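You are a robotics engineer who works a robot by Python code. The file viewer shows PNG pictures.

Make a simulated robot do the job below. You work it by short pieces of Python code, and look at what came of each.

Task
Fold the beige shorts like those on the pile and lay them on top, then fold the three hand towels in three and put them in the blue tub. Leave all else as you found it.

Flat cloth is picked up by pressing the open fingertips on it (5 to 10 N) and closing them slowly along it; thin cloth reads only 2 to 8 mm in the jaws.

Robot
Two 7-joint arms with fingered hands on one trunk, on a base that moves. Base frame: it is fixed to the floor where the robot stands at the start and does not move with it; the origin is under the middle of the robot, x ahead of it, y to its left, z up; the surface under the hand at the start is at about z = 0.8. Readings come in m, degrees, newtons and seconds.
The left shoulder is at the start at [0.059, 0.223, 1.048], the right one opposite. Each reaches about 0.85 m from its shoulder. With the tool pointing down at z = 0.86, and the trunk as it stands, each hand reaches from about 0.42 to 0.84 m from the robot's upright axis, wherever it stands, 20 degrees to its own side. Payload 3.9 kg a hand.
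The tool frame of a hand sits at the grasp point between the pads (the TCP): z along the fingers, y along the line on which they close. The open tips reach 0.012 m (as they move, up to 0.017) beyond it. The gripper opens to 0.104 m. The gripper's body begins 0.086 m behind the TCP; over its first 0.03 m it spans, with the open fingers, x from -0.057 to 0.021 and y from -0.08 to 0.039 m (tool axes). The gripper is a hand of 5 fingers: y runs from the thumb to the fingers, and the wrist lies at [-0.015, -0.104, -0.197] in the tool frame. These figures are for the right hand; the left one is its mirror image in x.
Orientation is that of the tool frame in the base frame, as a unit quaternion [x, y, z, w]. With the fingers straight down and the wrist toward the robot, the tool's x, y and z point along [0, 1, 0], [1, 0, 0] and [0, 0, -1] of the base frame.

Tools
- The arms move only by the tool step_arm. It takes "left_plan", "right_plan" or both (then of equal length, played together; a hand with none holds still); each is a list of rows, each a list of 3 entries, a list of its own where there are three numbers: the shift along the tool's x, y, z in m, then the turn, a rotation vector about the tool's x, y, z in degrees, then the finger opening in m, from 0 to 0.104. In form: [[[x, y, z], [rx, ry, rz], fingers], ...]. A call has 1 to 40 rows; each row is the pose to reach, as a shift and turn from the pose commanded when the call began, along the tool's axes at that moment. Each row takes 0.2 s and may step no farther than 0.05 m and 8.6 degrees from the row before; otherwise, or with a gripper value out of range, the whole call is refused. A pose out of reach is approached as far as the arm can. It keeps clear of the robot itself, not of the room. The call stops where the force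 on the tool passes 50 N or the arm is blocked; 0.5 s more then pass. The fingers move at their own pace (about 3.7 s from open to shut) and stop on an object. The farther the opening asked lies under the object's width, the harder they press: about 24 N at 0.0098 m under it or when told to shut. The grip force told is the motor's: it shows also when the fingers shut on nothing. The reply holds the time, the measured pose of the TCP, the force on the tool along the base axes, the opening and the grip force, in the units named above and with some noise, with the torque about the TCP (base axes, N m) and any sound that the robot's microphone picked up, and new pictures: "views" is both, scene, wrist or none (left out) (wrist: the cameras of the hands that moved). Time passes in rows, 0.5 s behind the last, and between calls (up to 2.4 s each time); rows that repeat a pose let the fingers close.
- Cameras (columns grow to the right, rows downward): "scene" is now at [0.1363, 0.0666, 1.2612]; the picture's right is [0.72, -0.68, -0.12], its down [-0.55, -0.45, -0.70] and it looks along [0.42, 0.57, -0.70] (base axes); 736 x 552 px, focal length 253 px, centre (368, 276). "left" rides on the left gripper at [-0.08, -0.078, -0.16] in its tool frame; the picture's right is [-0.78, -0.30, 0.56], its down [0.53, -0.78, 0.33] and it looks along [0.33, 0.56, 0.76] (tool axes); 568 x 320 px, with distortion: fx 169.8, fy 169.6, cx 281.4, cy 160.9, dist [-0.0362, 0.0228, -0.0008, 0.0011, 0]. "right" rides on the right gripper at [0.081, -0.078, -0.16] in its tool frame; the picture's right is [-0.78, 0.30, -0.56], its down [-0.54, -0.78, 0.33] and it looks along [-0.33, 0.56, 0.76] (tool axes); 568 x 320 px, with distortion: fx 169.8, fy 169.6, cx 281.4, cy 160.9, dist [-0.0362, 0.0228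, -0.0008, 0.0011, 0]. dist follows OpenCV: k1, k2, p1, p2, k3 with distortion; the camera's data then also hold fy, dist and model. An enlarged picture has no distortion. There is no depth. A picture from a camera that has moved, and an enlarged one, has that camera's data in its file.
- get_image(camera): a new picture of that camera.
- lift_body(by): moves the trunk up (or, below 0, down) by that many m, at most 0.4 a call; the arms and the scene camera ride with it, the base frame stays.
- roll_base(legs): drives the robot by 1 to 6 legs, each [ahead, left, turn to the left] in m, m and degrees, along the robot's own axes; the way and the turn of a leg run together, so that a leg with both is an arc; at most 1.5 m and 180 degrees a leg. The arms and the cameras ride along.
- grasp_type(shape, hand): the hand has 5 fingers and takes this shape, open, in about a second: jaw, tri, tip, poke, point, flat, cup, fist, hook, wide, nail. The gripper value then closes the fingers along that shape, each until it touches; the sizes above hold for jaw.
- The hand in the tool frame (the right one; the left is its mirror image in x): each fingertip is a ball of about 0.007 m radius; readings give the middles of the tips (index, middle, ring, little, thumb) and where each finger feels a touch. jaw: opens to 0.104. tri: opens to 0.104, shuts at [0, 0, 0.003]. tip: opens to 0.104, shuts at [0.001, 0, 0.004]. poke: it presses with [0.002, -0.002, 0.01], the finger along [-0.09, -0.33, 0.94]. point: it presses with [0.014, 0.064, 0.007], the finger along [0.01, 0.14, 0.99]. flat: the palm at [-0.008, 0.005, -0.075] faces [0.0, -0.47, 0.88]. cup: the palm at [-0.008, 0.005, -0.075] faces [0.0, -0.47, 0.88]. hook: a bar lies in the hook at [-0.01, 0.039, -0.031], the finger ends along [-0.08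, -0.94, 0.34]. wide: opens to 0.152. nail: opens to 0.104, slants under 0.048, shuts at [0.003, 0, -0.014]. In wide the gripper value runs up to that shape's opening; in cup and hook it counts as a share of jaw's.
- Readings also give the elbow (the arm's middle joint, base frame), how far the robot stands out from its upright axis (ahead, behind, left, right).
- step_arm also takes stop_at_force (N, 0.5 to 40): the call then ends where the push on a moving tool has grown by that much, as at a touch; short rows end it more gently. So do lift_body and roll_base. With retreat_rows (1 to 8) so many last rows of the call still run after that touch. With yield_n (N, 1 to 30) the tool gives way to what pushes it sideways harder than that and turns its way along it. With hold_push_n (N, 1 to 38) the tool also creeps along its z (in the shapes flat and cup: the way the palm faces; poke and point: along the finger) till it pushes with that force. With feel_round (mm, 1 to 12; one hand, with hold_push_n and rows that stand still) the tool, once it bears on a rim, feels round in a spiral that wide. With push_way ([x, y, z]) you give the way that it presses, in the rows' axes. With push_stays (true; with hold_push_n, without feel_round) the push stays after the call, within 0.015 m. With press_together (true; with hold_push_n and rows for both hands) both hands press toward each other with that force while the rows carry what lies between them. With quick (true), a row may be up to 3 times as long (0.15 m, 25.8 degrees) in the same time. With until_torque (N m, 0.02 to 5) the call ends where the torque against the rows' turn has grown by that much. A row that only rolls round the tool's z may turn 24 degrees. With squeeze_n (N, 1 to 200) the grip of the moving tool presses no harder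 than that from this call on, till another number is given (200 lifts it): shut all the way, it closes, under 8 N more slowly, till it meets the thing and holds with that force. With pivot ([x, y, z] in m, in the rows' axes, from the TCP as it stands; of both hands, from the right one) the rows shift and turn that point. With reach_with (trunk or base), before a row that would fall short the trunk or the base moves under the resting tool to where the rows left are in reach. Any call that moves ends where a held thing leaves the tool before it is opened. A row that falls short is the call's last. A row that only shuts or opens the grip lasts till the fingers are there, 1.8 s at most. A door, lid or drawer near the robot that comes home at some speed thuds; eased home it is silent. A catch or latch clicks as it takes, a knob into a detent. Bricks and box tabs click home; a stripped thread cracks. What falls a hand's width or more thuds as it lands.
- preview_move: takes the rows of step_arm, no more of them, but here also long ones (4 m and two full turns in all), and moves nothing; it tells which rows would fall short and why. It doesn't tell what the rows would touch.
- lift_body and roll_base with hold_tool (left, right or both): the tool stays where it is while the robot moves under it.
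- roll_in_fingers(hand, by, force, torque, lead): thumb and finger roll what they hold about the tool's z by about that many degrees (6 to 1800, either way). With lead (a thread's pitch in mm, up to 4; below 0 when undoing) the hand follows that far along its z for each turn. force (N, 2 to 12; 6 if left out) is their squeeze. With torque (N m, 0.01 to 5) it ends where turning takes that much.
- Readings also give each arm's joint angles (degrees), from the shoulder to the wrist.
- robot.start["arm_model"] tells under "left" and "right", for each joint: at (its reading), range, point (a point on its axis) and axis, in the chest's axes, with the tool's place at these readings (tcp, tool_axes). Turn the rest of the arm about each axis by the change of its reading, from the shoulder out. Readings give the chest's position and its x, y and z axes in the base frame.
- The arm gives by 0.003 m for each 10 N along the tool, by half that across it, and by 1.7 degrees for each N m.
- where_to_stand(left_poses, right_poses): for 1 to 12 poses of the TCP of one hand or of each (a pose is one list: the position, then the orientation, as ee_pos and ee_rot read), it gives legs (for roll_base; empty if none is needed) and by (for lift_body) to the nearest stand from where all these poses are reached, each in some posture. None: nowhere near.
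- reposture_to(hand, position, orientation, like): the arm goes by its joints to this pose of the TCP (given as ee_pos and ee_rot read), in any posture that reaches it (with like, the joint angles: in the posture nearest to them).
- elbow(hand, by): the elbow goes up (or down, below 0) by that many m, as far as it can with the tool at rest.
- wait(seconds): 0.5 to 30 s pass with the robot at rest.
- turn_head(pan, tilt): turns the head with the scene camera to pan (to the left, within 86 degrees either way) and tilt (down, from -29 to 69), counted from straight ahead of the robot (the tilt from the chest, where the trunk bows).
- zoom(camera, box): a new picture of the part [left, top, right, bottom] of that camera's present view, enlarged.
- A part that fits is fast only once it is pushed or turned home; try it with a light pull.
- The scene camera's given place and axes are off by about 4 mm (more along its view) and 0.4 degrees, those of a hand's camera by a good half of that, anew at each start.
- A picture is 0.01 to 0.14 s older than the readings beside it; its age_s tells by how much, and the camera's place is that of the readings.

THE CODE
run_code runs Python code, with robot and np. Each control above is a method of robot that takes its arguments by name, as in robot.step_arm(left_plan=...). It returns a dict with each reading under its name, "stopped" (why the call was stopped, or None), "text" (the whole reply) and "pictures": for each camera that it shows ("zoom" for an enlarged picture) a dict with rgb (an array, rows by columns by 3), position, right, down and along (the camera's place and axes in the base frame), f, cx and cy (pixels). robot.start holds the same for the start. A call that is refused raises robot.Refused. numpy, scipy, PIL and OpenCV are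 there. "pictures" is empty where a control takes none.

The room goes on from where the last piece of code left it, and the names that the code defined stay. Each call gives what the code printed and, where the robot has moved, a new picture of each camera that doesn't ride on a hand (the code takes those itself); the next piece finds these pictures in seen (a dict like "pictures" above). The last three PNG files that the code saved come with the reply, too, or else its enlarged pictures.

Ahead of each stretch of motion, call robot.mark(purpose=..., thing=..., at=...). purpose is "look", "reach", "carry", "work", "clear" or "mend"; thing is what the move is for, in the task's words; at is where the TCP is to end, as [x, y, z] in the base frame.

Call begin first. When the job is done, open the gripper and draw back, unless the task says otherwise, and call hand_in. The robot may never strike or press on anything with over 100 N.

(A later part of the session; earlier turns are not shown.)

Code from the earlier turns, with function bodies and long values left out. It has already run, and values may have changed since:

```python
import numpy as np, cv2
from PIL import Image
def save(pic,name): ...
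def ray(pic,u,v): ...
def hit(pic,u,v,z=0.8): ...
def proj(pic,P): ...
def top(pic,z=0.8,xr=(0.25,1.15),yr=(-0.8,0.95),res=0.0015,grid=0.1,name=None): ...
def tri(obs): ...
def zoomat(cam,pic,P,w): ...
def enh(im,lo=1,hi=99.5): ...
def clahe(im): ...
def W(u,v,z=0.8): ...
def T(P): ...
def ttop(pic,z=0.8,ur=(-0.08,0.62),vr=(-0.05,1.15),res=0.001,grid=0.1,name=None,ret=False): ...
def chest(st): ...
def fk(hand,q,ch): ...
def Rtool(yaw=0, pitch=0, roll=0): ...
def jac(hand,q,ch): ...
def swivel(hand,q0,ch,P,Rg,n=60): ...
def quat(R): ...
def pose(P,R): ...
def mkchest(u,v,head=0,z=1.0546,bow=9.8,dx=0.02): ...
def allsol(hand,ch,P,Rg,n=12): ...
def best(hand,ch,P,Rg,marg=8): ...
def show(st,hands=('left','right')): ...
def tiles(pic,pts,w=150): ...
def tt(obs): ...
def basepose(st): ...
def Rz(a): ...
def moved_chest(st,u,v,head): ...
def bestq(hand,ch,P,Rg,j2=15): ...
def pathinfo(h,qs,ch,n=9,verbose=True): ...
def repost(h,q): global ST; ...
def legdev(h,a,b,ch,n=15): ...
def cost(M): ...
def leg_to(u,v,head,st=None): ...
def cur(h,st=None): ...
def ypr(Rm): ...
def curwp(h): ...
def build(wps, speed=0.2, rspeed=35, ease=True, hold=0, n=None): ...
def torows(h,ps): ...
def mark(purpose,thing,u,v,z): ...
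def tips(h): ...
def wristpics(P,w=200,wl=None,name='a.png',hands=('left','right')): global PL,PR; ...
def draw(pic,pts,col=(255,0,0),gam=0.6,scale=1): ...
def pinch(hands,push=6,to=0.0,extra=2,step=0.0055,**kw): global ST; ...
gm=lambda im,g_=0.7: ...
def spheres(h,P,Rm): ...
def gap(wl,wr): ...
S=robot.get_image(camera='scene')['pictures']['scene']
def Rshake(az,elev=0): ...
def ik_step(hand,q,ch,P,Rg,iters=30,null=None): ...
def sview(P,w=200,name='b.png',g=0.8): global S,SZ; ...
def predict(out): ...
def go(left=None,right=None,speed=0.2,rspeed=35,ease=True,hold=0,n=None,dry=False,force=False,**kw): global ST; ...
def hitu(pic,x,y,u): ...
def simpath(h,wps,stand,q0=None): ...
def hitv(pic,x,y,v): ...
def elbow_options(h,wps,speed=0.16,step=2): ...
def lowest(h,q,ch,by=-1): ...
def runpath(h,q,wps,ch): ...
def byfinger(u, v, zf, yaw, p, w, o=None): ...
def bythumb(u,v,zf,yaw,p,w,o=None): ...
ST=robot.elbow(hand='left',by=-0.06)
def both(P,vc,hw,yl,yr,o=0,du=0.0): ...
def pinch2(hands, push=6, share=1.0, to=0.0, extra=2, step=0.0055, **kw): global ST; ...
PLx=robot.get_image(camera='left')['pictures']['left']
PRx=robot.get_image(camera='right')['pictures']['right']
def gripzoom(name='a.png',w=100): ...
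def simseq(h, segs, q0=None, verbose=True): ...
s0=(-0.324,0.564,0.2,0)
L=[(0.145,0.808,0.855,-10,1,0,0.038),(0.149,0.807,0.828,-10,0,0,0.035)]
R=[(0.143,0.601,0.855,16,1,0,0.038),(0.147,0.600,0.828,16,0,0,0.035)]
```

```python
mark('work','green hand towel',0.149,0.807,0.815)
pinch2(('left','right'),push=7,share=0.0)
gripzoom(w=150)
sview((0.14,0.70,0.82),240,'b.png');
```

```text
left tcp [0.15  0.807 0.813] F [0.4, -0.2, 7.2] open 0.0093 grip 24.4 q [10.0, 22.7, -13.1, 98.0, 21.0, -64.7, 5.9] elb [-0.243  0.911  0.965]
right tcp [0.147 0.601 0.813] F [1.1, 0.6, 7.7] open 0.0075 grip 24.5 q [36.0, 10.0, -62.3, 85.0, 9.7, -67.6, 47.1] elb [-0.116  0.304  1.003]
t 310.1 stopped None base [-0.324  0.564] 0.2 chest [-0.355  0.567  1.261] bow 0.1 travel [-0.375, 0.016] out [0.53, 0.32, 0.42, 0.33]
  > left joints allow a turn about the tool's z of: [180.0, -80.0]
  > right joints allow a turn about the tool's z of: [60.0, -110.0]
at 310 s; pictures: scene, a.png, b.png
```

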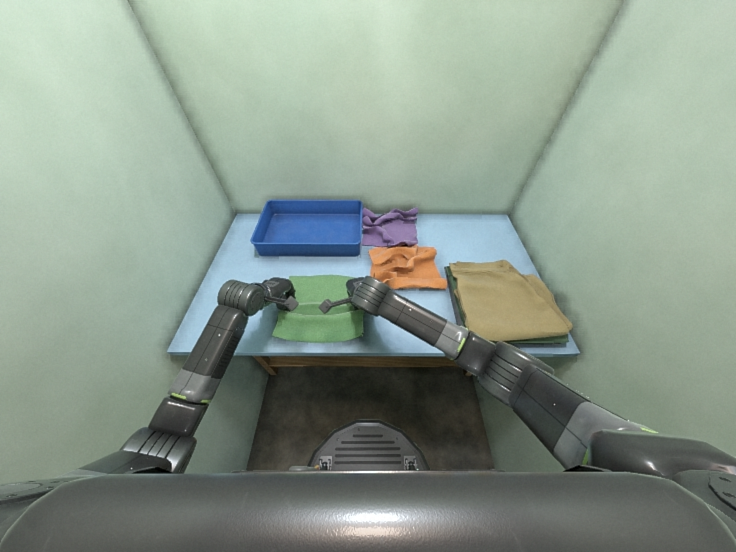

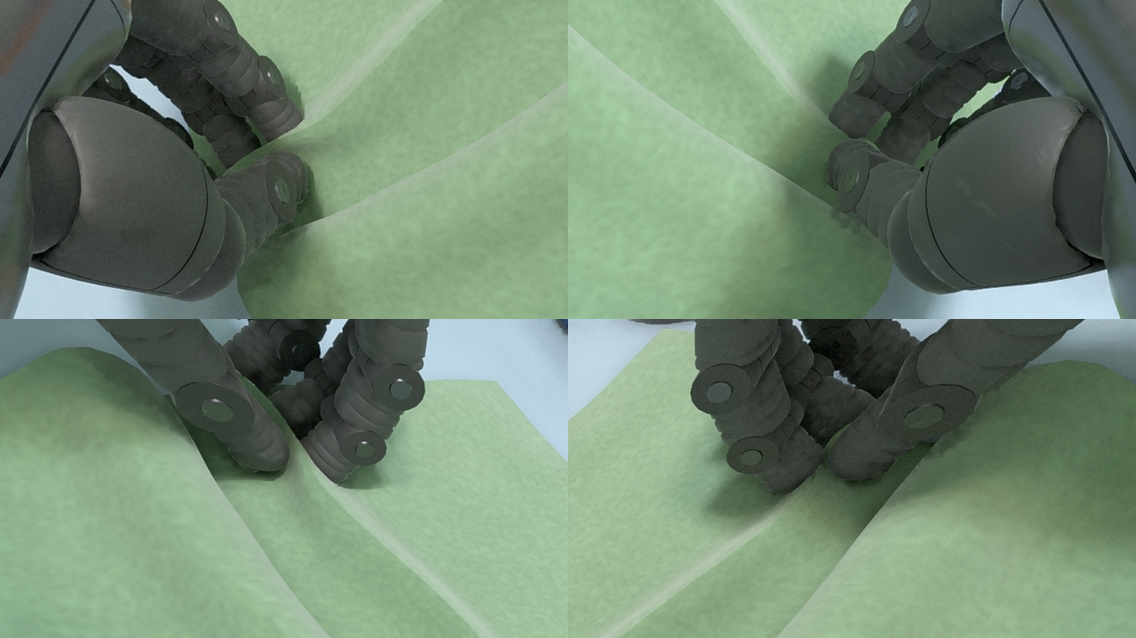

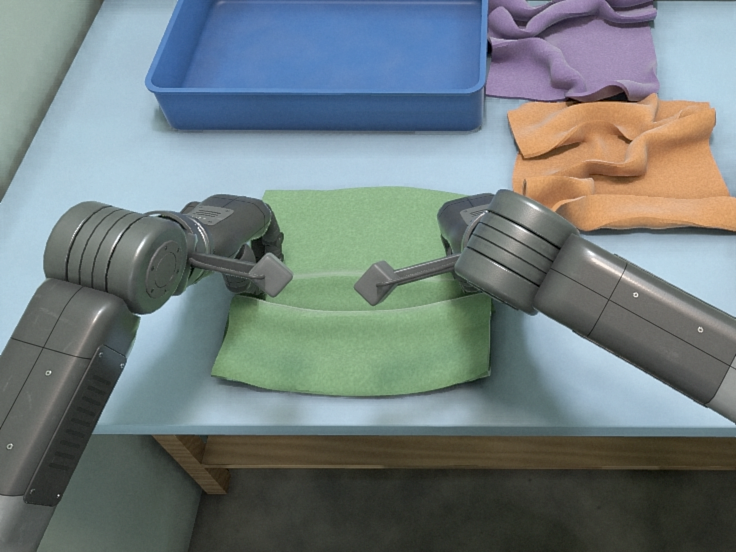

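```python
L=[(0.148,0.808,0.86,-10,4,0,0),(0.14,0.8085,0.98,-10,18,0,0),(0.20,0.8085,1.09,-10,28,0,0),(0.26,0.8085,1.135,-10,30,0,0)]
R=[(0.147,0.600,0.86,16,4,0,0),(0.14,0.5995,0.98,16,18,0,0),(0.20,0.5995,1.09,16,28,0,0),(0.26,0.5995,1.135,16,30,0,0)]
mark('carry','green hand towel',*L[-1][:3])
go(left=L,right=R,speed=0.16)
sview((0.25,0.70,1.0),300,'b.png')
def widepics(name='a.png'):
    global PLx,PRx
    PLx=robot.get_image(camera='left')['pictures']['left']; PRx=robot.get_image(camera='right')['pictures']['right']
    im=np.vstack([PLx['rgb'],PRx['rgb']]); im=cv2.resize(im,None,fx=1.6,fy=1.6,interpolation=cv2.INTER_CUBIC)
    Image.fromarray(gm(im,0.8)).save(name)
widepics()
```

```text
pred left 13 rows; q end [ 37.  25.  -7. 109.  27. -73.   9.] elbow end [-0.122  0.925  1.035] elb v [0.914 0.94 ] wrist v [0.841 0.856] err 0.0002
 pred right 13 rows; q end [ 58.  10. -50.  99.   9. -74.  43.] elbow end [-0.033  0.3    1.098] elb v [0.276 0.3  ] wrist v [0.533 0.556] err 0.0003
left tcp [0.262 0.808 1.13 ] F [-0.6, -0.2, 0.0] open 0.0063 grip 24.5 q [36.8, 25.2, -8.1, 109.5, 27.0, -73.6, 9.1] elb [-0.12   0.925  1.035]
right tcp [0.261 0.599 1.13 ] F [0.1, 0.1, -0.2] open 0.0042 grip 24.2 q [57.4, 10.3, -50.3, 99.2, 9.4, -74.8, 43.0] elb [-0.033  0.3    1.097]
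t 313.2 stopped None base [-0.324  0.564] 0.2 chest [-0.352  0.567  1.261] bow 0.2 travel [-0.375, 0.016] out [0.62, 0.31, 0.43, 0.33]
  > left joints allow a turn about the tool's z of: [200.0, -130.0]
  > right joints allow a turn about the tool's z of: [80.0, -190.0]
at 315 s; pictures: scene, b.png, a.png
```

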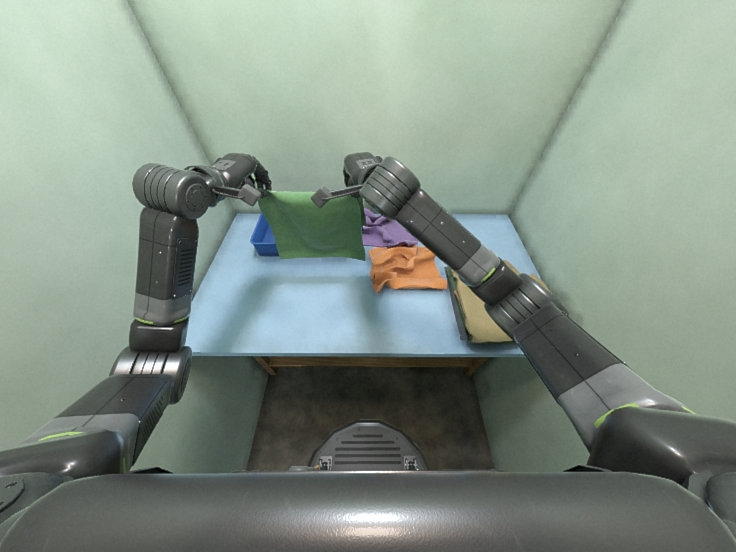

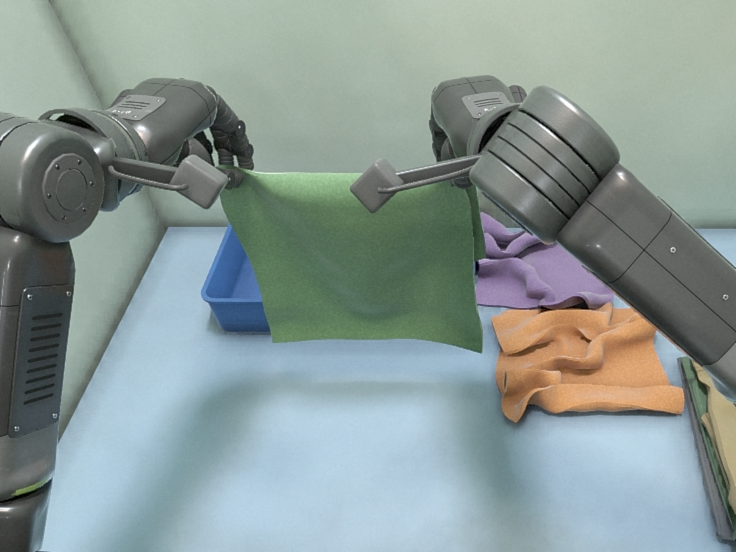

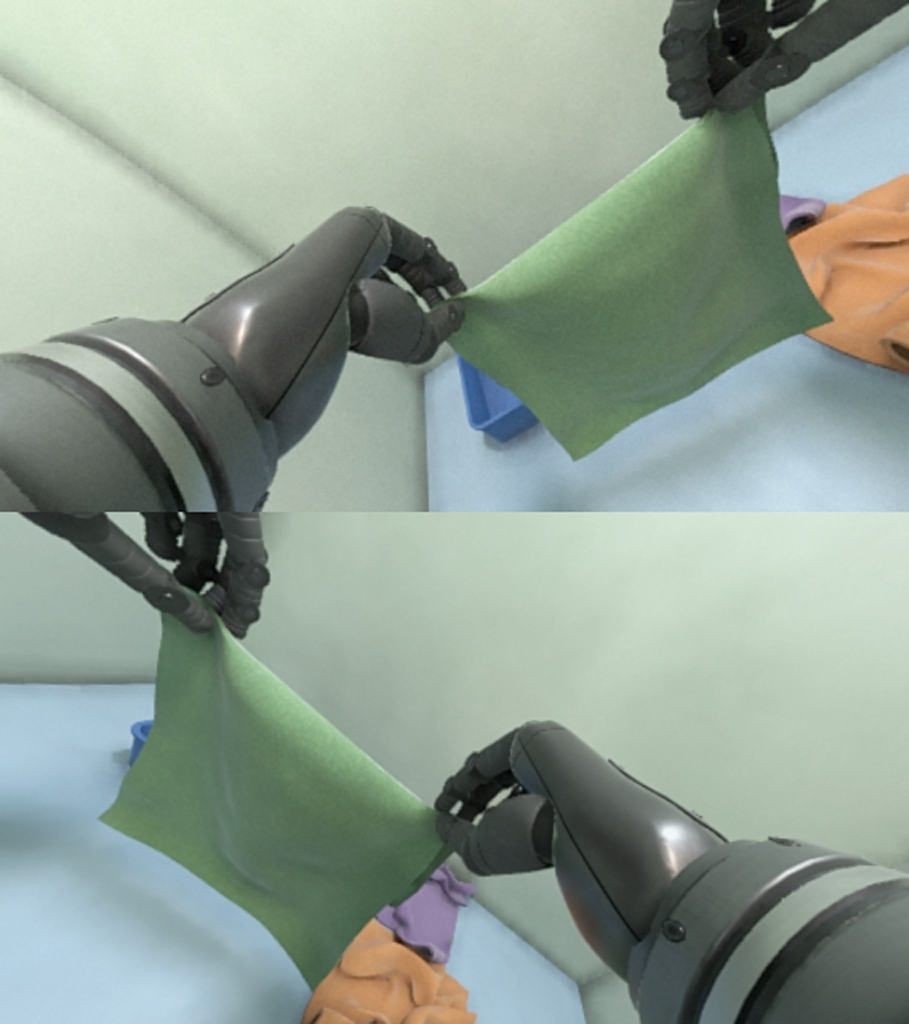

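```python
print(tt([(SZ,272,342),(PLx,577/1.6,460/1.6),(PRx,99/1.6,(818-512)/1.6)]))
print(tt([(SZ,482,352),(PLx,833/1.6,321/1.6),(PRx,314/1.6,(990-512)/1.6)]))
for uu in (0.27,0.28,0.29): print(T(hitu(SZ,485,256,uu)) if len(hitu(SZ,485,256,uu))==3 else None)
gripzoom(w=100)
```

```text
(array([0.257, 0.838, 0.884]), [0.0, 0.6, 0.8])
(array([0.254, 0.572, 0.874]), [4.8, 12.8, 5.6])
[0.063 0.992 1.011]
[0.073 0.99  1.002]
[0.082 0.987 0.994]
at 317 s; pictures: a.png
```

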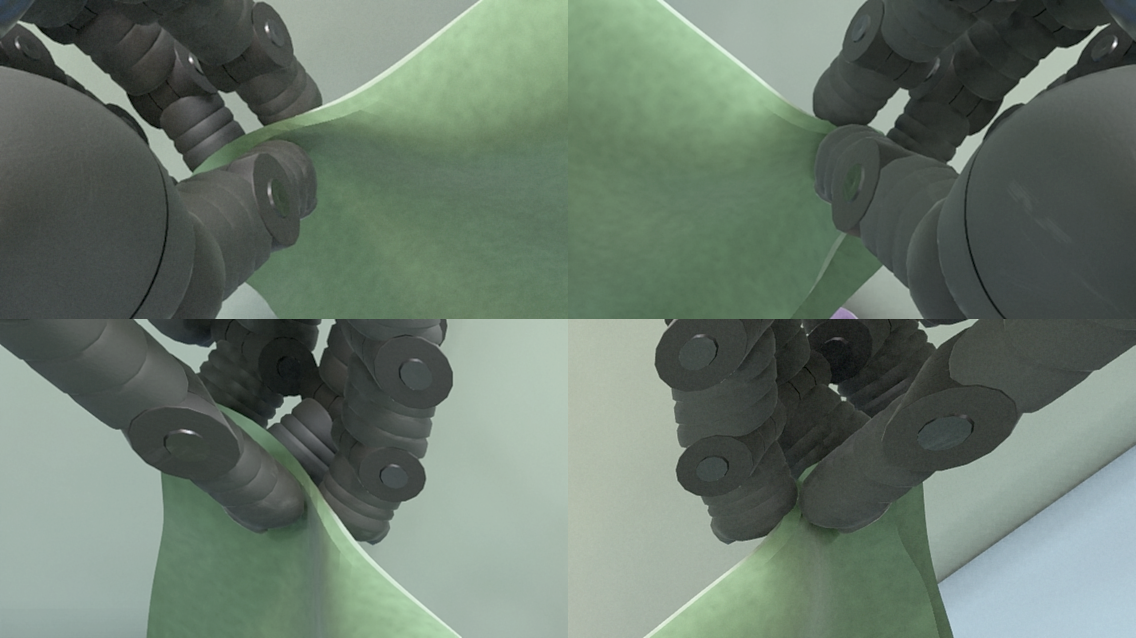

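```python
for s1,s2 in [((-0.20,0.63,0.2,0),(-0.20,0.63,0.2,-0.075)),((-0.20,0.63,0.2,0),(-0.20,0.63,0.2,-0.14))]:
    print(s2)
    for h,v1,y in (('left',0.8745,-10),('right',0.6655,16)):
        simseq(h,[(s1,(0.50,v1,1.125,y,30,0)),(s2,(0.50,v1,1.05,y,30,0)),(s2,(0.41,v1,0.94,y,20,0)),(s2,(0.495,v1,0.825,y,12,0))])
# tub from an earlier clear view
print(np.round([T(hit(seen['scene'],x,y,z)) for x,y,z in [(251,243,0.855)]],3))
```

```text
(-0.2, 0.63, 0.2, -0.075)
  l [  0.5    0.87   1.12 -10.    30.     0.  ] q [ 51.  19. -13.  79.  27. -59.   0.] elb [0.064 0.958 1.081] v [0.96 0.99] err 0.0
  l [  0.5    0.87   1.05 -10.    30.     0.  ] q [ 51.  19. -13.  79.  27. -59.   0.] elb [0.064 0.958 1.006] v [0.96 0.96] err 0.0
  l [  0.41   0.87   0.94 -10.    20.     0.  ] q [ 33.  23. -12.  95.  26. -65.   5.] elb [-0.009  0.979  0.943] v [0.96 0.98] err 0.0
  l [  0.5    0.87   0.82 -10.    12.     0.  ] q [ 47.  15. -18.  53.  28. -48.  -7.] elb [0.054 0.931 0.981] v [0.93 0.98] err 0.0
  r [ 0.5   0.67  1.12 16.   30.    0.  ] q [ 66.   4. -49.  67.  15. -54.  36.] elb [0.116 0.402 1.14 ] v [0.37 0.4 ] err 0.0
  r [ 0.5   0.67  1.05 16.   30.    0.  ] q [ 66.   4. -49.  67.  15. -54.  36.] elb [0.116 0.402 1.065] v [0.4 0.4] err 0.0
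  r [ 0.41  0.67  0.94 16.   20.    0.  ] q [ 53.   8. -53.  84.  11. -65.  41.] elb [0.078 0.376 0.998] v [0.38 0.4 ] err 0.0
  r [ 0.5   0.67  0.82 16.   12.    0.  ] q [ 62.  -7. -54.  32.  23. -38.  27.] elb [0.101 0.464 1.042] v [0.38 0.46] err 0.0
(-0.2, 0.63, 0.2, -0.14)
  l [  0.5    0.87   1.12 -10.    30.     0.  ] q [ 51.  19. -13.  79.  27. -59.   0.] elb [0.064 0.958 1.081] v [0.96 0.99] err 0.0
  l [  0.5    0.87   1.05 -10.    30.     0.  ] q [ 59.  19. -13.  79.  28. -66.   1.] elb [0.085 0.958 0.976] v [0.96 0.96] err 0.0
  l [  0.41   0.87   0.94 -10.    20.     0.  ] q [ 40.  24. -12.  98.  28. -74.   7.] elb [0.019 0.983 0.904] v [0.96 0.98] err 0.0
  l [  0.5    0.87   0.82 -10.    12.     0.  ] q [ 49.  16. -17.  61.  28. -57.  -4.] elb [0.062 0.941 0.93 ] v [0.94 0.98] err 0.0
  r [ 0.5   0.67  1.12 16.   30.    0.  ] q [ 66.   4. -49.  67.  15. -54.  36.] elb [0.116 0.402 1.14 ] v [0.37 0.4 ] err 0.0
  r [ 0.5   0.67  1.05 16.   30.    0.  ] q [ 73.   3. -47.  67.  19. -60.  33.] elb [0.128 0.407 1.037] v [0.4  0.41] err 0.0
  r [ 0.41  0.67  0.94 16.   20.    0.  ] q [ 59.   8. -51.  86.  16. -72.  39.] elb [0.098 0.378 0.964] v [0.38 0.4 ] err 0.0
  r [ 0.5   0.67  0.82 16.   12.    0.  ] q [ 64.  -4. -52.  43.  24. -49.  27.] elb [0.109 0.444 0.989] v [0.38 0.44] err 0.0
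[[0.361 0.964 0.855]]
at 317 s; pictures: none, as the robot has not moved
```

```python
mark('carry','green hand towel',0.50,0.8745,1.135)
ST=robot.roll_base(legs=[leg_to(-0.20,0.63,0.2)]); show(ST)
d=both([(0.50,1.135,30)],0.77,0.1045,-10,16)
go(**d,speed=0.12)
sview((0.47,0.78,0.9),300,'b.png'); widepics()
```

```text
left tcp [0.387 0.872 1.131] F [-0.7, 0.4, -0.1] open 0.006 grip 24.5 q [36.7, 25.1, -8.1, 109.6, 26.8, -73.4, 9.1] elb [0.005 0.99  1.034]
right tcp [0.386 0.664 1.13 ] F [0.1, -0.1, -0.7] open 0.0042 grip 24.0 q [57.3, 10.4, -50.2, 99.2, 9.3, -74.6, 43.0] elb [0.092 0.364 1.096]
t 319.2 stopped None base [-0.198  0.627] 0.0 chest [-0.227  0.632  1.261] bow 0.2 travel [-0.375, 0.016] out [0.62, 0.31, 0.43, 0.33]
 pred left 7 rows; q end [ 52.  20. -13.  80.  28. -60.   0.] elbow end [0.067 0.958 1.085] elb v [0.958 0.988] wrist v [0.919 0.922] err 0.0001
 pred right 7 rows; q end [ 67.   3. -49.  68.  15. -56.  35.] elbow end [0.119 0.402 1.145] elb v [0.367 0.402] wrist v [0.598 0.599] err 0.0002
left tcp [0.5   0.875 1.135] F [-0.6, 0.0, 0.0] open 0.006 grip 24.8 q [51.7, 19.7, -12.9, 80.7, 27.5, -60.7, 0.9] elb [0.066 0.96  1.084]
right tcp [0.5   0.665 1.135] F [0.1, 0.5, -0.5] open 0.0042 grip 23.4 q [66.4, 3.5, -47.7, 69.0, 14.5, -56.3, 34.5] elb [0.117 0.402 1.142]
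t 322.1 stopped None base [-0.198  0.627] 0.0 chest [-0.226  0.632  1.261] bow 0.2 travel [-0.375, 0.016] out [0.73, 0.31, 0.4, 0.3]
  > left joints allow a turn about the tool's z of: [80.0, -130.0]
  > right joints allow a turn about the tool's z of: [80.0, -70.0]
at 324 s; pictures: scene, b.png, a.png
```

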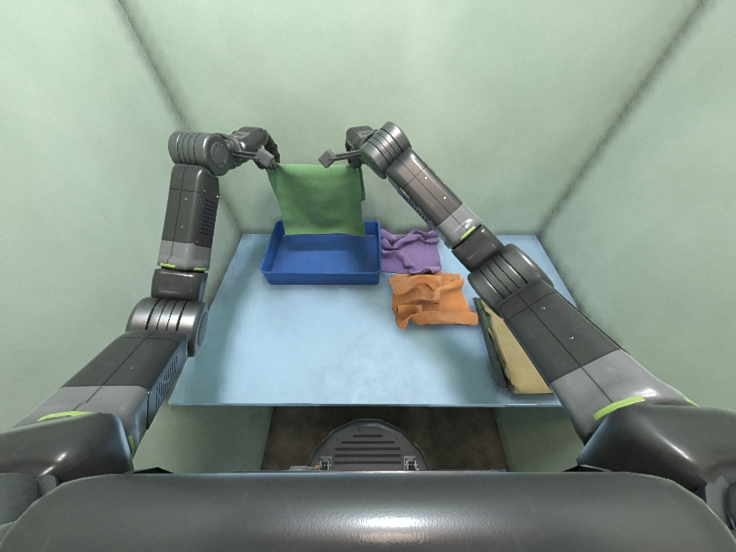

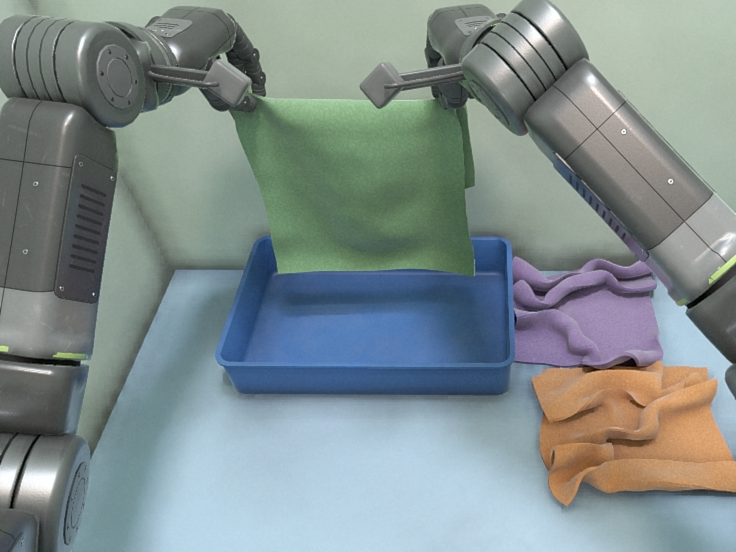

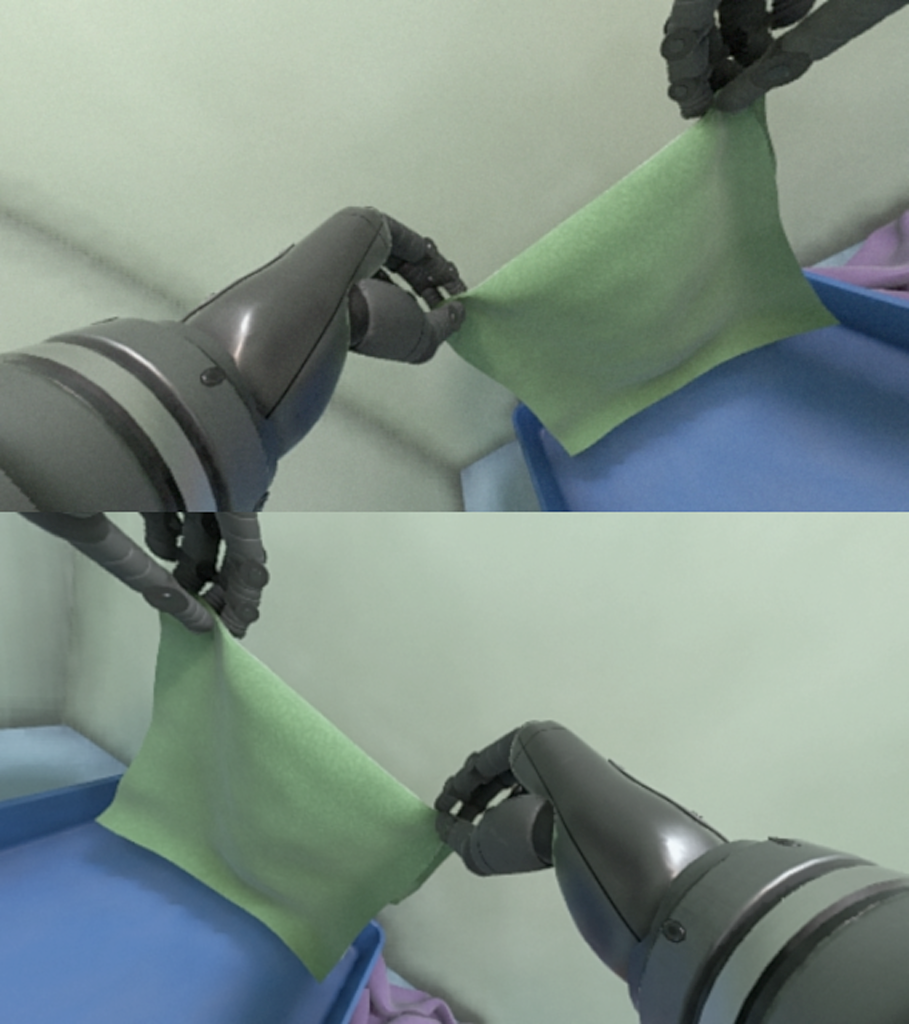

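```python
print(tt([(SZ,278,274),(PLx,572/1.6,457/1.6),(PRx,97/1.6,(820-512)/1.6)]))
print(tt([(SZ,475,276),(PLx,840/1.6,324/1.6),(PRx,319/1.6,(981-512)/1.6)]))
for nm,(x,y,z) in dict(floorFL=(266,303,0.804),floorNL=(245,362,0.804),rimNL=(217,362,0.855),rimNR=(514,364,0.855),baseNL=(241,393,0.8),baseNR=(506,393,0.8),floorFR=(502,305,0.804),rimFR=(511,238,0.855)).items(): print(nm,T(hit(SZ,x,y,z)))
```

```text
(array([0.506, 0.913, 0.871]), [0.8, 3.1, 4.1])
(array([0.499, 0.637, 0.876]), [3.0, 3.4, 1.5])
floorFL [0.514 0.949 0.804]
floorNL [0.403 0.954 0.804]
rimNL [0.362 0.964 0.855]
rimNR [0.359 0.591 0.855]
baseNL [0.353 0.949 0.8  ]
baseNR [0.354 0.599 0.8  ]
floorFR [0.511 0.601 0.804]
rimFR [0.6   0.587 0.855]
at 324 s; pictures: none, as the robot has not moved
```

```python
mark('work','green hand towel',0.392,0.8745,0.95)
ST=robot.lift_body(by=-0.07); show(ST)
d=both([(0.488,1.045,28),(0.44,0.995,24),(0.397,0.952,19)],0.77,0.1045,-10,16)
go(**d,speed=0.11)
sview((0.45,0.78,0.86),260,'b.png'); widepics()
```

```text
left tcp [0.499 0.875 1.066] F [-0.4, -0.2, 0.0] open 0.006 grip 24.1 q [52.6, 21.1, -13.9, 83.1, 27.9, -61.5, 2.8] elb [0.07  0.967 1.012]
right tcp [0.499 0.666 1.066] F [0.0, 0.4, -0.5] open 0.0042 grip 24.2 q [60.1, -4.8, -30.9, 71.6, 5.3, -60.0, 21.0] elb [0.106 0.445 1.035]
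t 325.2 stopped None base [-0.198  0.627] 0.0 chest [-0.219  0.632  1.191] bow 1.8 travel [-0.305, 0.086] out [0.73, 0.36, 0.4, 0.28]
 pred left 9 rows; q end [ 33.  26. -13. 101.  27. -69.   8.] elbow end [-0.009  0.993  0.947] elb v [0.968 0.993] wrist v [0.918 0.922] err 0.0002
 pred right 9 rows; q end [ 43.  -2. -36.  90.   2. -72.  25.] elbow end [0.049 0.429 0.955] elb v [0.429 0.445] wrist v [0.6   0.606] err 0.0002
left tcp [0.397 0.874 0.951] F [-0.3, -0.2, 0.4] open 0.006 grip 24.2 q [33.2, 25.8, -12.7, 101.0, 26.7, -69.2, 8.7] elb [-0.01   0.992  0.947]
right tcp [0.397 0.665 0.951] F [0.2, 0.6, -0.4] open 0.0042 grip 24.2 q [48.7, 5.1, -45.2, 89.6, 7.9, -71.2, 34.5] elb [0.068 0.393 0.978]
t 328.1 stopped None base [-0.198  0.627] 0.0 chest [-0.219  0.632  1.191] bow 1.7 travel [-0.305, 0.086] out [0.64, 0.36, 0.43, 0.31]
  > left joints allow a turn about the tool's z of: [180.0, -200.0]
  > right joints allow a turn about the tool's z of: [60.0, -120.0]
at 328 s; pictures: scene, b.png, a.png
```

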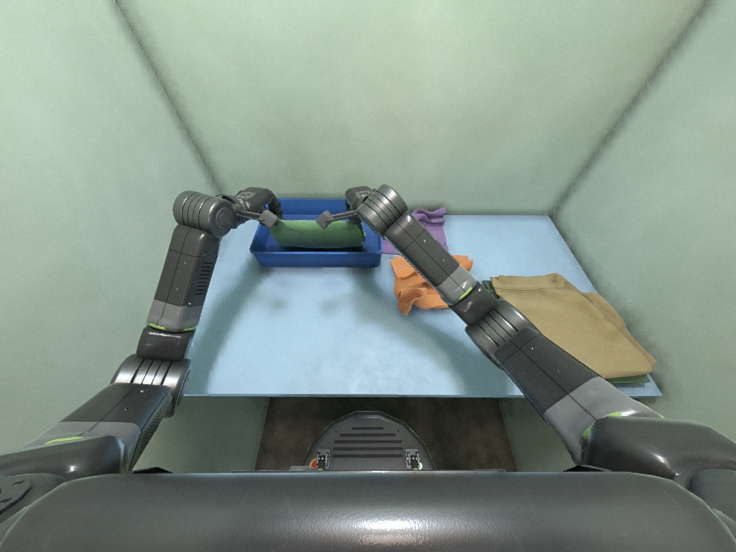

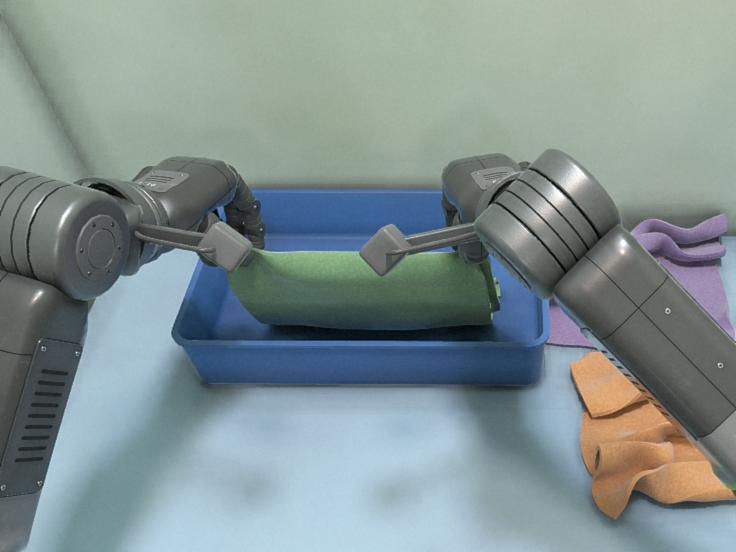

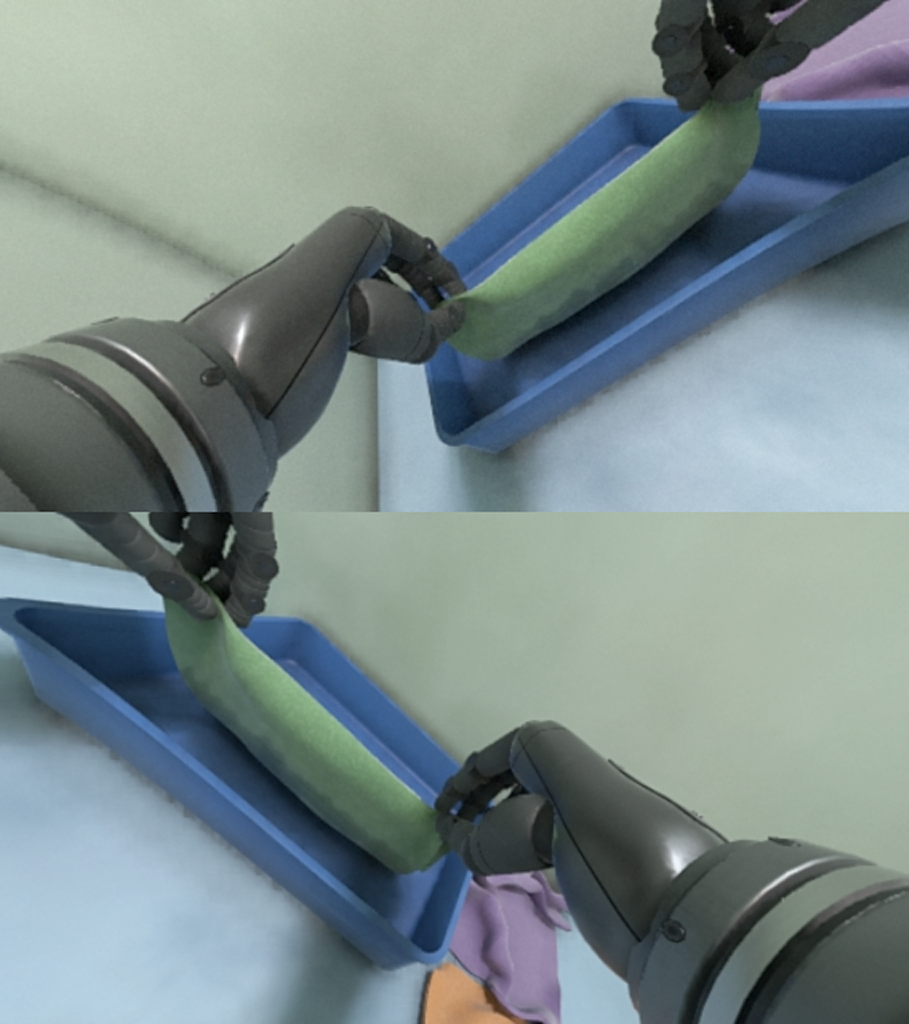

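```python
z1=zoomat('scene',S,W(0.44,0.65,0.85),70); z2=zoomat('scene',S,W(0.44,0.88,0.85),70)
Image.fromarray(gm(np.hstack([z2['rgb'],z1['rgb']]),0.6)).save('b.png')
a=[zoomat('right',PRx,W(0.45,0.88,0.84),150)['rgb'],zoomat('left',PLx,W(0.45,0.66,0.84),150)['rgb']]
b=[zoomat('left',PLx,W(0.45,0.88,0.84),150)['rgb'],zoomat('right',PRx,W(0.45,0.66,0.84),150)['rgb']]
Image.fromarray(gm(np.vstack([np.hstack(a),np.hstack(b)]),0.6)).save('a.png')
```

```text
at 328 s; pictures: b.png, a.png
```

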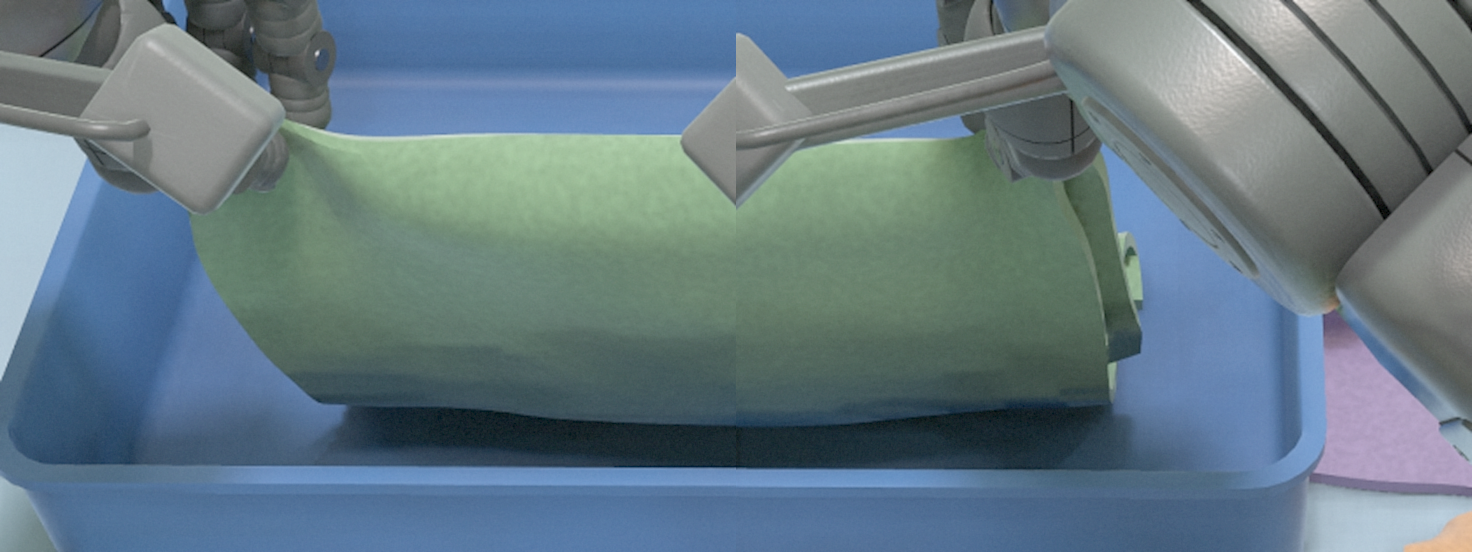

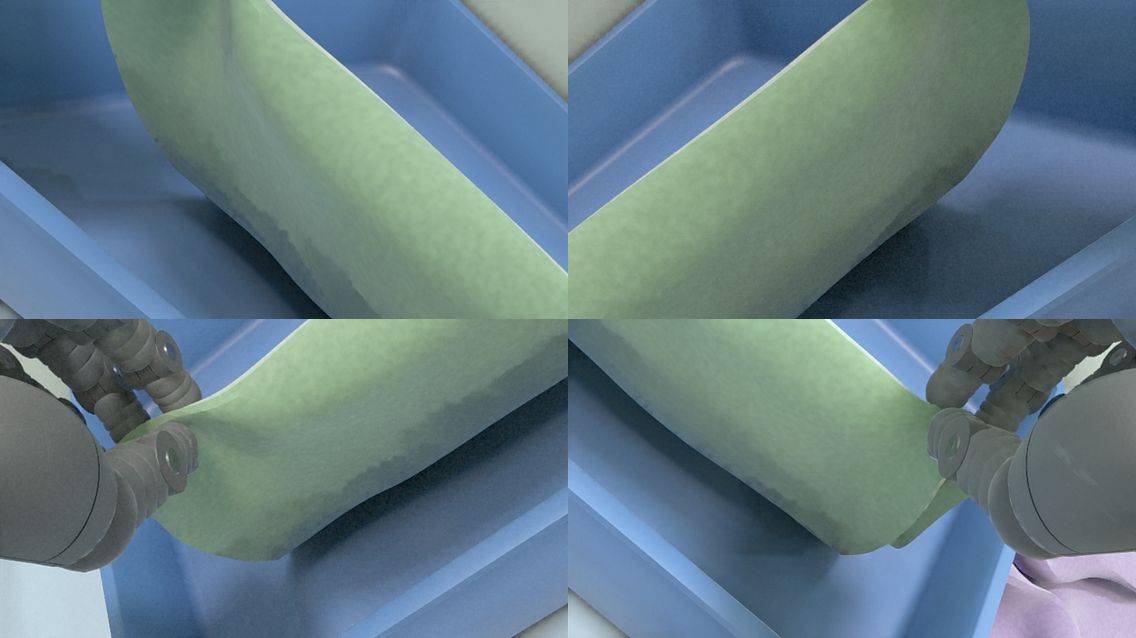

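```python
print('tip',T(hit(z1,405,305,0.806)),'loop',T(hit(z1,392,233,0.822)),'short tip',hitu(z1,403,350,0.41),hitu(z1,403,350,0.42),'bend',T(hit(z1,375,403,0.82)))
z3=zoomat('scene',S,W(0.46,0.635,0.83),36)
Image.fromarray(gm(z3['rgb'],0.6)).save('b.png')
```

```text
tip [0.473 0.64  0.806] loop [0.488 0.644 0.822] short tip [0.41  0.64  0.851] [0.42 0.64 0.84] bend [0.418 0.648 0.82 ]
at 328 s; pictures: b.png
```

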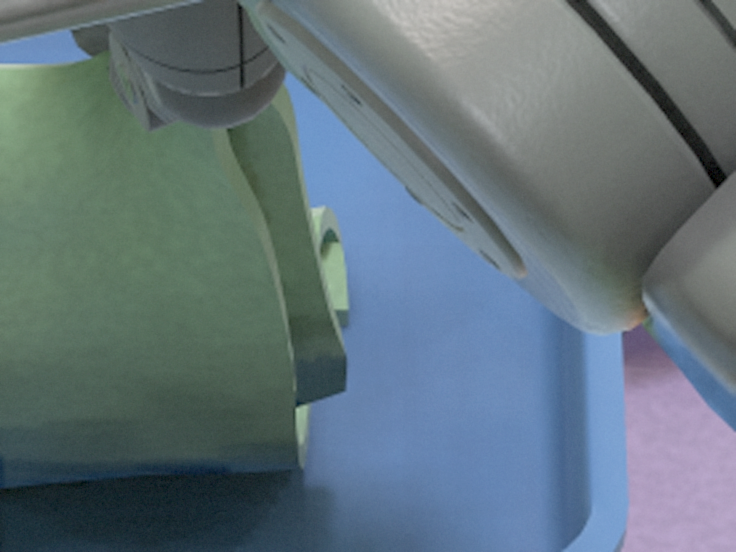

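```python
mark('mend','green hand towel',0.535,0.8745,1.085)
d=both([(0.44,1.02,25),(0.50,1.08,30),(0.54,1.085,32)],0.77,0.1045,-10,16)
go(**d,speed=0.13)
sview((0.52,0.78,0.88),220,'b.png'); widepics()
```

```text
pred left 10 rows; q end [ 60.  19. -15.  71.  29. -55.  -1.] elbow end [0.094 0.953 1.041] elb v [0.953 0.991] wrist v [0.918 0.923] err 0.0002
 pred right 10 rows; q end [ 70.  -2. -40.  58.  13. -51.  27.] elbow end [0.13  0.434 1.084] elb v [0.394 0.434] wrist v [0.598 0.605] err 0.0003
left tcp [0.54  0.874 1.085] F [-0.5, 0.1, 0.0] open 0.006 grip 24.8 q [59.6, 18.7, -15.3, 71.3, 28.9, -55.9, -1.2] elb [0.093 0.954 1.041]
right tcp [0.54  0.666 1.085] F [0.0, 0.1, -0.4] open 0.0042 grip 24.2 q [70.8, -1.3, -41.8, 58.6, 13.9, -51.0, 27.8] elb [0.129 0.428 1.088]
t 330.7 stopped None base [-0.198  0.627] 0.0 chest [-0.218  0.632  1.191] bow 1.8 travel [-0.305, 0.086] out [0.77, 0.36, 0.39, 0.29]
  > left joints allow a turn about the tool's z of: [60.0, -110.0]
  > right joints allow a turn about the tool's z of: [60.0, -60.0]
at 332 s; pictures: scene, b.png, a.png
```

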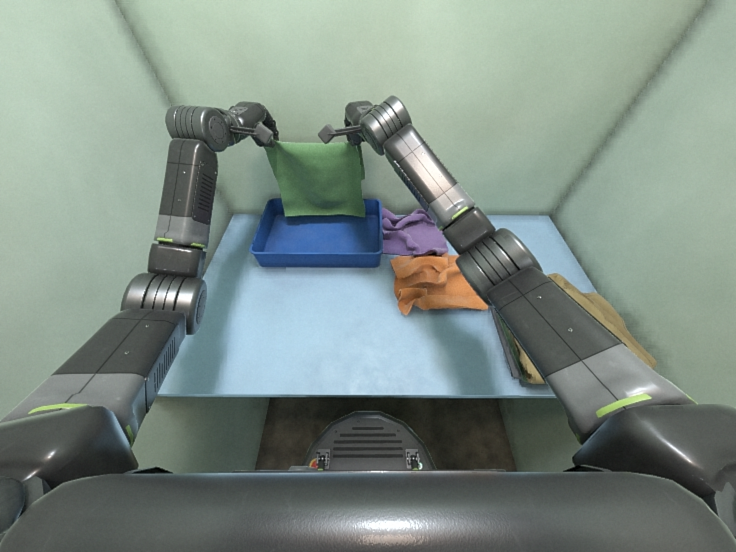

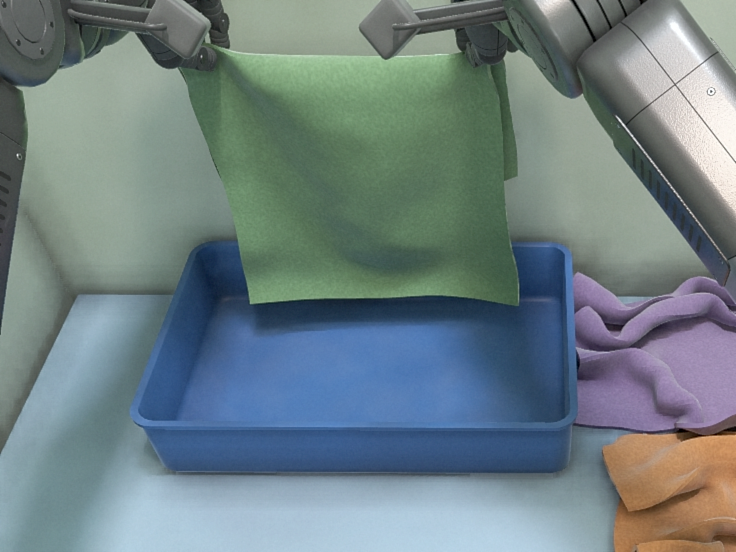

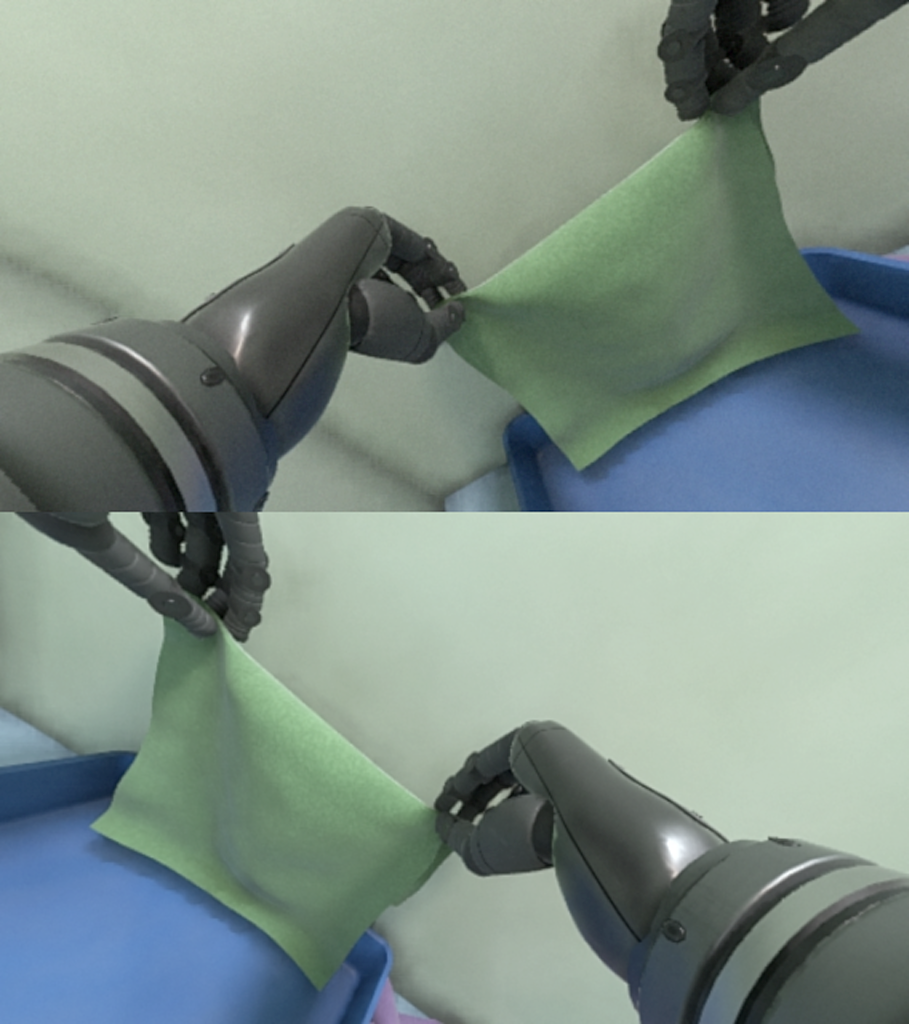

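```python
print(tt([(SZ,250,304),(PLx,581/1.6,472/1.6),(PRx,90/1.6,(827-512)/1.6)]))
print(tt([(SZ,519,305),(PLx,860/1.6,333/1.6),(PRx,320/1.6,(989-512)/1.6)]))
print(tt([(SZ,250,304),(PRx,90/1.6,(827-512)/1.6)]), tt([(SZ,519,305),(PLx,860/1.6,333/1.6)]))
print(tt([(PLx,581/1.6,472/1.6),(PRx,90/1.6,(827-512)/1.6)]), tt([(PRx,320/1.6,(989-512)/1.6),(PLx,860/1.6,333/1.6)]))
print('rimFR',tt([(SZ,569,245),(PLx,808/1.6,250/1.6)]))
```

```text
(array([0.54 , 0.908, 0.829]), [0.7, 0.5, 0.8])
(array([0.538, 0.637, 0.831]), [3.0, 1.1, 2.2])
(array([0.539, 0.907, 0.831]), [0.3, 0.2]) (array([0.537, 0.639, 0.832]), [1.1, 0.8])
(array([0.54 , 0.908, 0.829]), [0.4, 0.7]) (array([0.545, 0.63 , 0.817]), [0.1, 0.3])
rimFR (array([0.6  , 0.589, 0.856]), [1.2, 0.7])
at 332 s; pictures: none, as the robot has not moved
```

```python
mark('work','green hand towel',0.397,0.8745,0.956)
d=both([(0.535,1.058,31),(0.515,1.049,30),(0.478,1.043,28),(0.44,1.008,24),(0.397,0.956,19)],0.77,0.1045,-10,16)
go(**d,speed=0.09)
sview((0.45,0.78,0.86),200,'b.png')
z1=zoomat('scene',S,W(0.46,0.635,0.83),45); Image.fromarray(gm(z1['rgb'],0.6)).save('a.png')
```

```text
pred left 13 rows; q end [ 33.  26. -13. 101.  27. -69.   9.] elbow end [-0.007  0.994  0.95 ] elb v [0.953 0.994] wrist v [0.918 0.923] err 0.0003
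 pred right 13 rows; q end [ 50.   6. -47.  90.   8. -72.  36.] elbow end [0.075 0.388 0.983] elb v [0.388 0.429] wrist v [0.598 0.606] err 0.0003
left tcp [0.397 0.874 0.956] F [-0.4, -0.3, 0.2] open 0.006 grip 23.8 q [33.3, 26.1, -12.7, 101.6, 26.9, -69.2, 9.1] elb [-0.009  0.994  0.948]
right tcp [0.397 0.666 0.955] F [-0.1, 0.7, -0.2] open 0.0042 grip 23.8 q [50.0, 5.9, -46.7, 89.9, 8.6, -71.4, 35.7] elb [0.073 0.389 0.983]
t 335.7 stopped None base [-0.198  0.627] 0.0 chest [-0.219  0.632  1.19 ] bow 1.7 travel [-0.305, 0.086] out [0.64, 0.36, 0.44, 0.31]
  > left joints allow a turn about the tool's z of: [180.0, -200.0]
  > right joints allow a turn about the tool's z of: [70.0, -120.0]
at 336 s; pictures: scene, b.png, a.png
```

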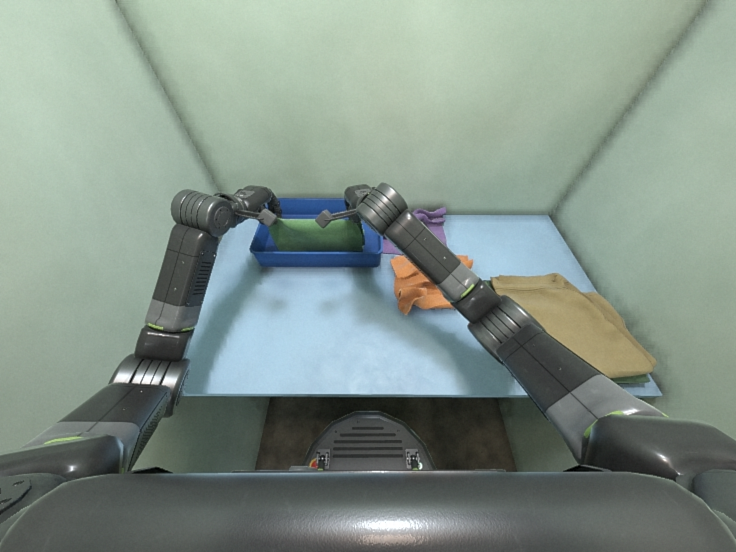

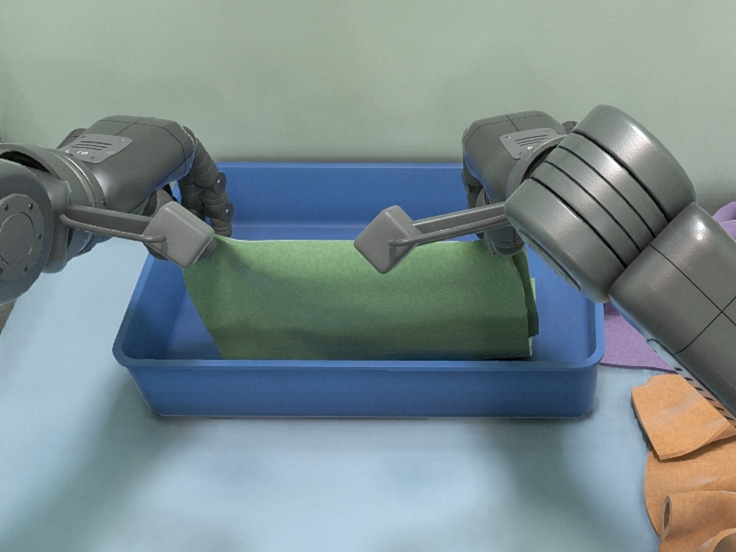

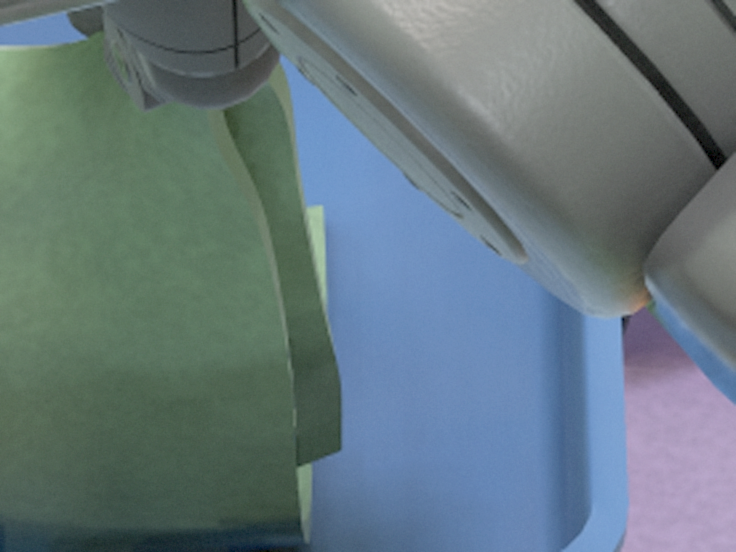

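```python
print('corner',T(hit(z1,324,207,0.808)),'short tip',hitu(z1,341,450,0.40),hitu(z1,341,450,0.41),'bend',T(hit(z1,305,545,0.82)))
```

```text
corner [0.503 0.644 0.808] short tip [0.4   0.64  0.844] [0.41  0.64  0.834] bend [0.398 0.647 0.82 ]
at 336 s; pictures: none, as the robot has not moved
```

```python
mark('work','green hand towel',0.494,0.8745,0.835)
d=both([(0.395,0.937,18),(0.415,0.924,16),(0.455,0.901,13),(0.484,0.865,11),(0.494,0.835,10)],0.77,0.1045,-10,16)
go(**d,speed=0.10)
sview((0.45,0.78,0.84),200,'b.png')
widepics(); gripzoom('c.png',w=160)
```

```text
pred left 10 rows; q end [ 48.  16. -20.  57.  29. -52.  -4.] elbow end [0.061 0.939 0.985] elb v [0.939 0.994] wrist v [0.913 0.918] err 0.0002
 pred right 10 rows; q end [ 61.  -7. -46.  37.  18. -44.  24.] elbow end [0.104 0.462 1.035] elb v [0.389 0.462] wrist v [0.607 0.613] err 0.0002
left tcp [0.493 0.874 0.837] F [-0.6, -0.7, 3.2] open 0.006 grip 24.7 q [47.6, 16.5, -19.7, 57.6, 28.7, -52.0, -4.1] elb [0.059 0.941 0.984]
right tcp [0.494 0.666 0.836] F [-0.5, 1.1, 3.1] open 0.0042 grip 24.3 q [63.8, -4.1, -59.0, 37.9, 26.8, -42.1, 29.8] elb [0.112 0.448 1.048]
t 338.3 stopped None base [-0.198  0.627] 0.0 chest [-0.22   0.632  1.191] bow 1.7 travel [-0.305, 0.086] out [0.74, 0.36, 0.38, 0.28]
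  > left joints allow a turn about the tool's z of: [40.0, -80.0]
  > right joints allow a turn about the tool's z of: [30.0, -20.0]
at 338 s; pictures: scene, b.png, a.png, c.png
```

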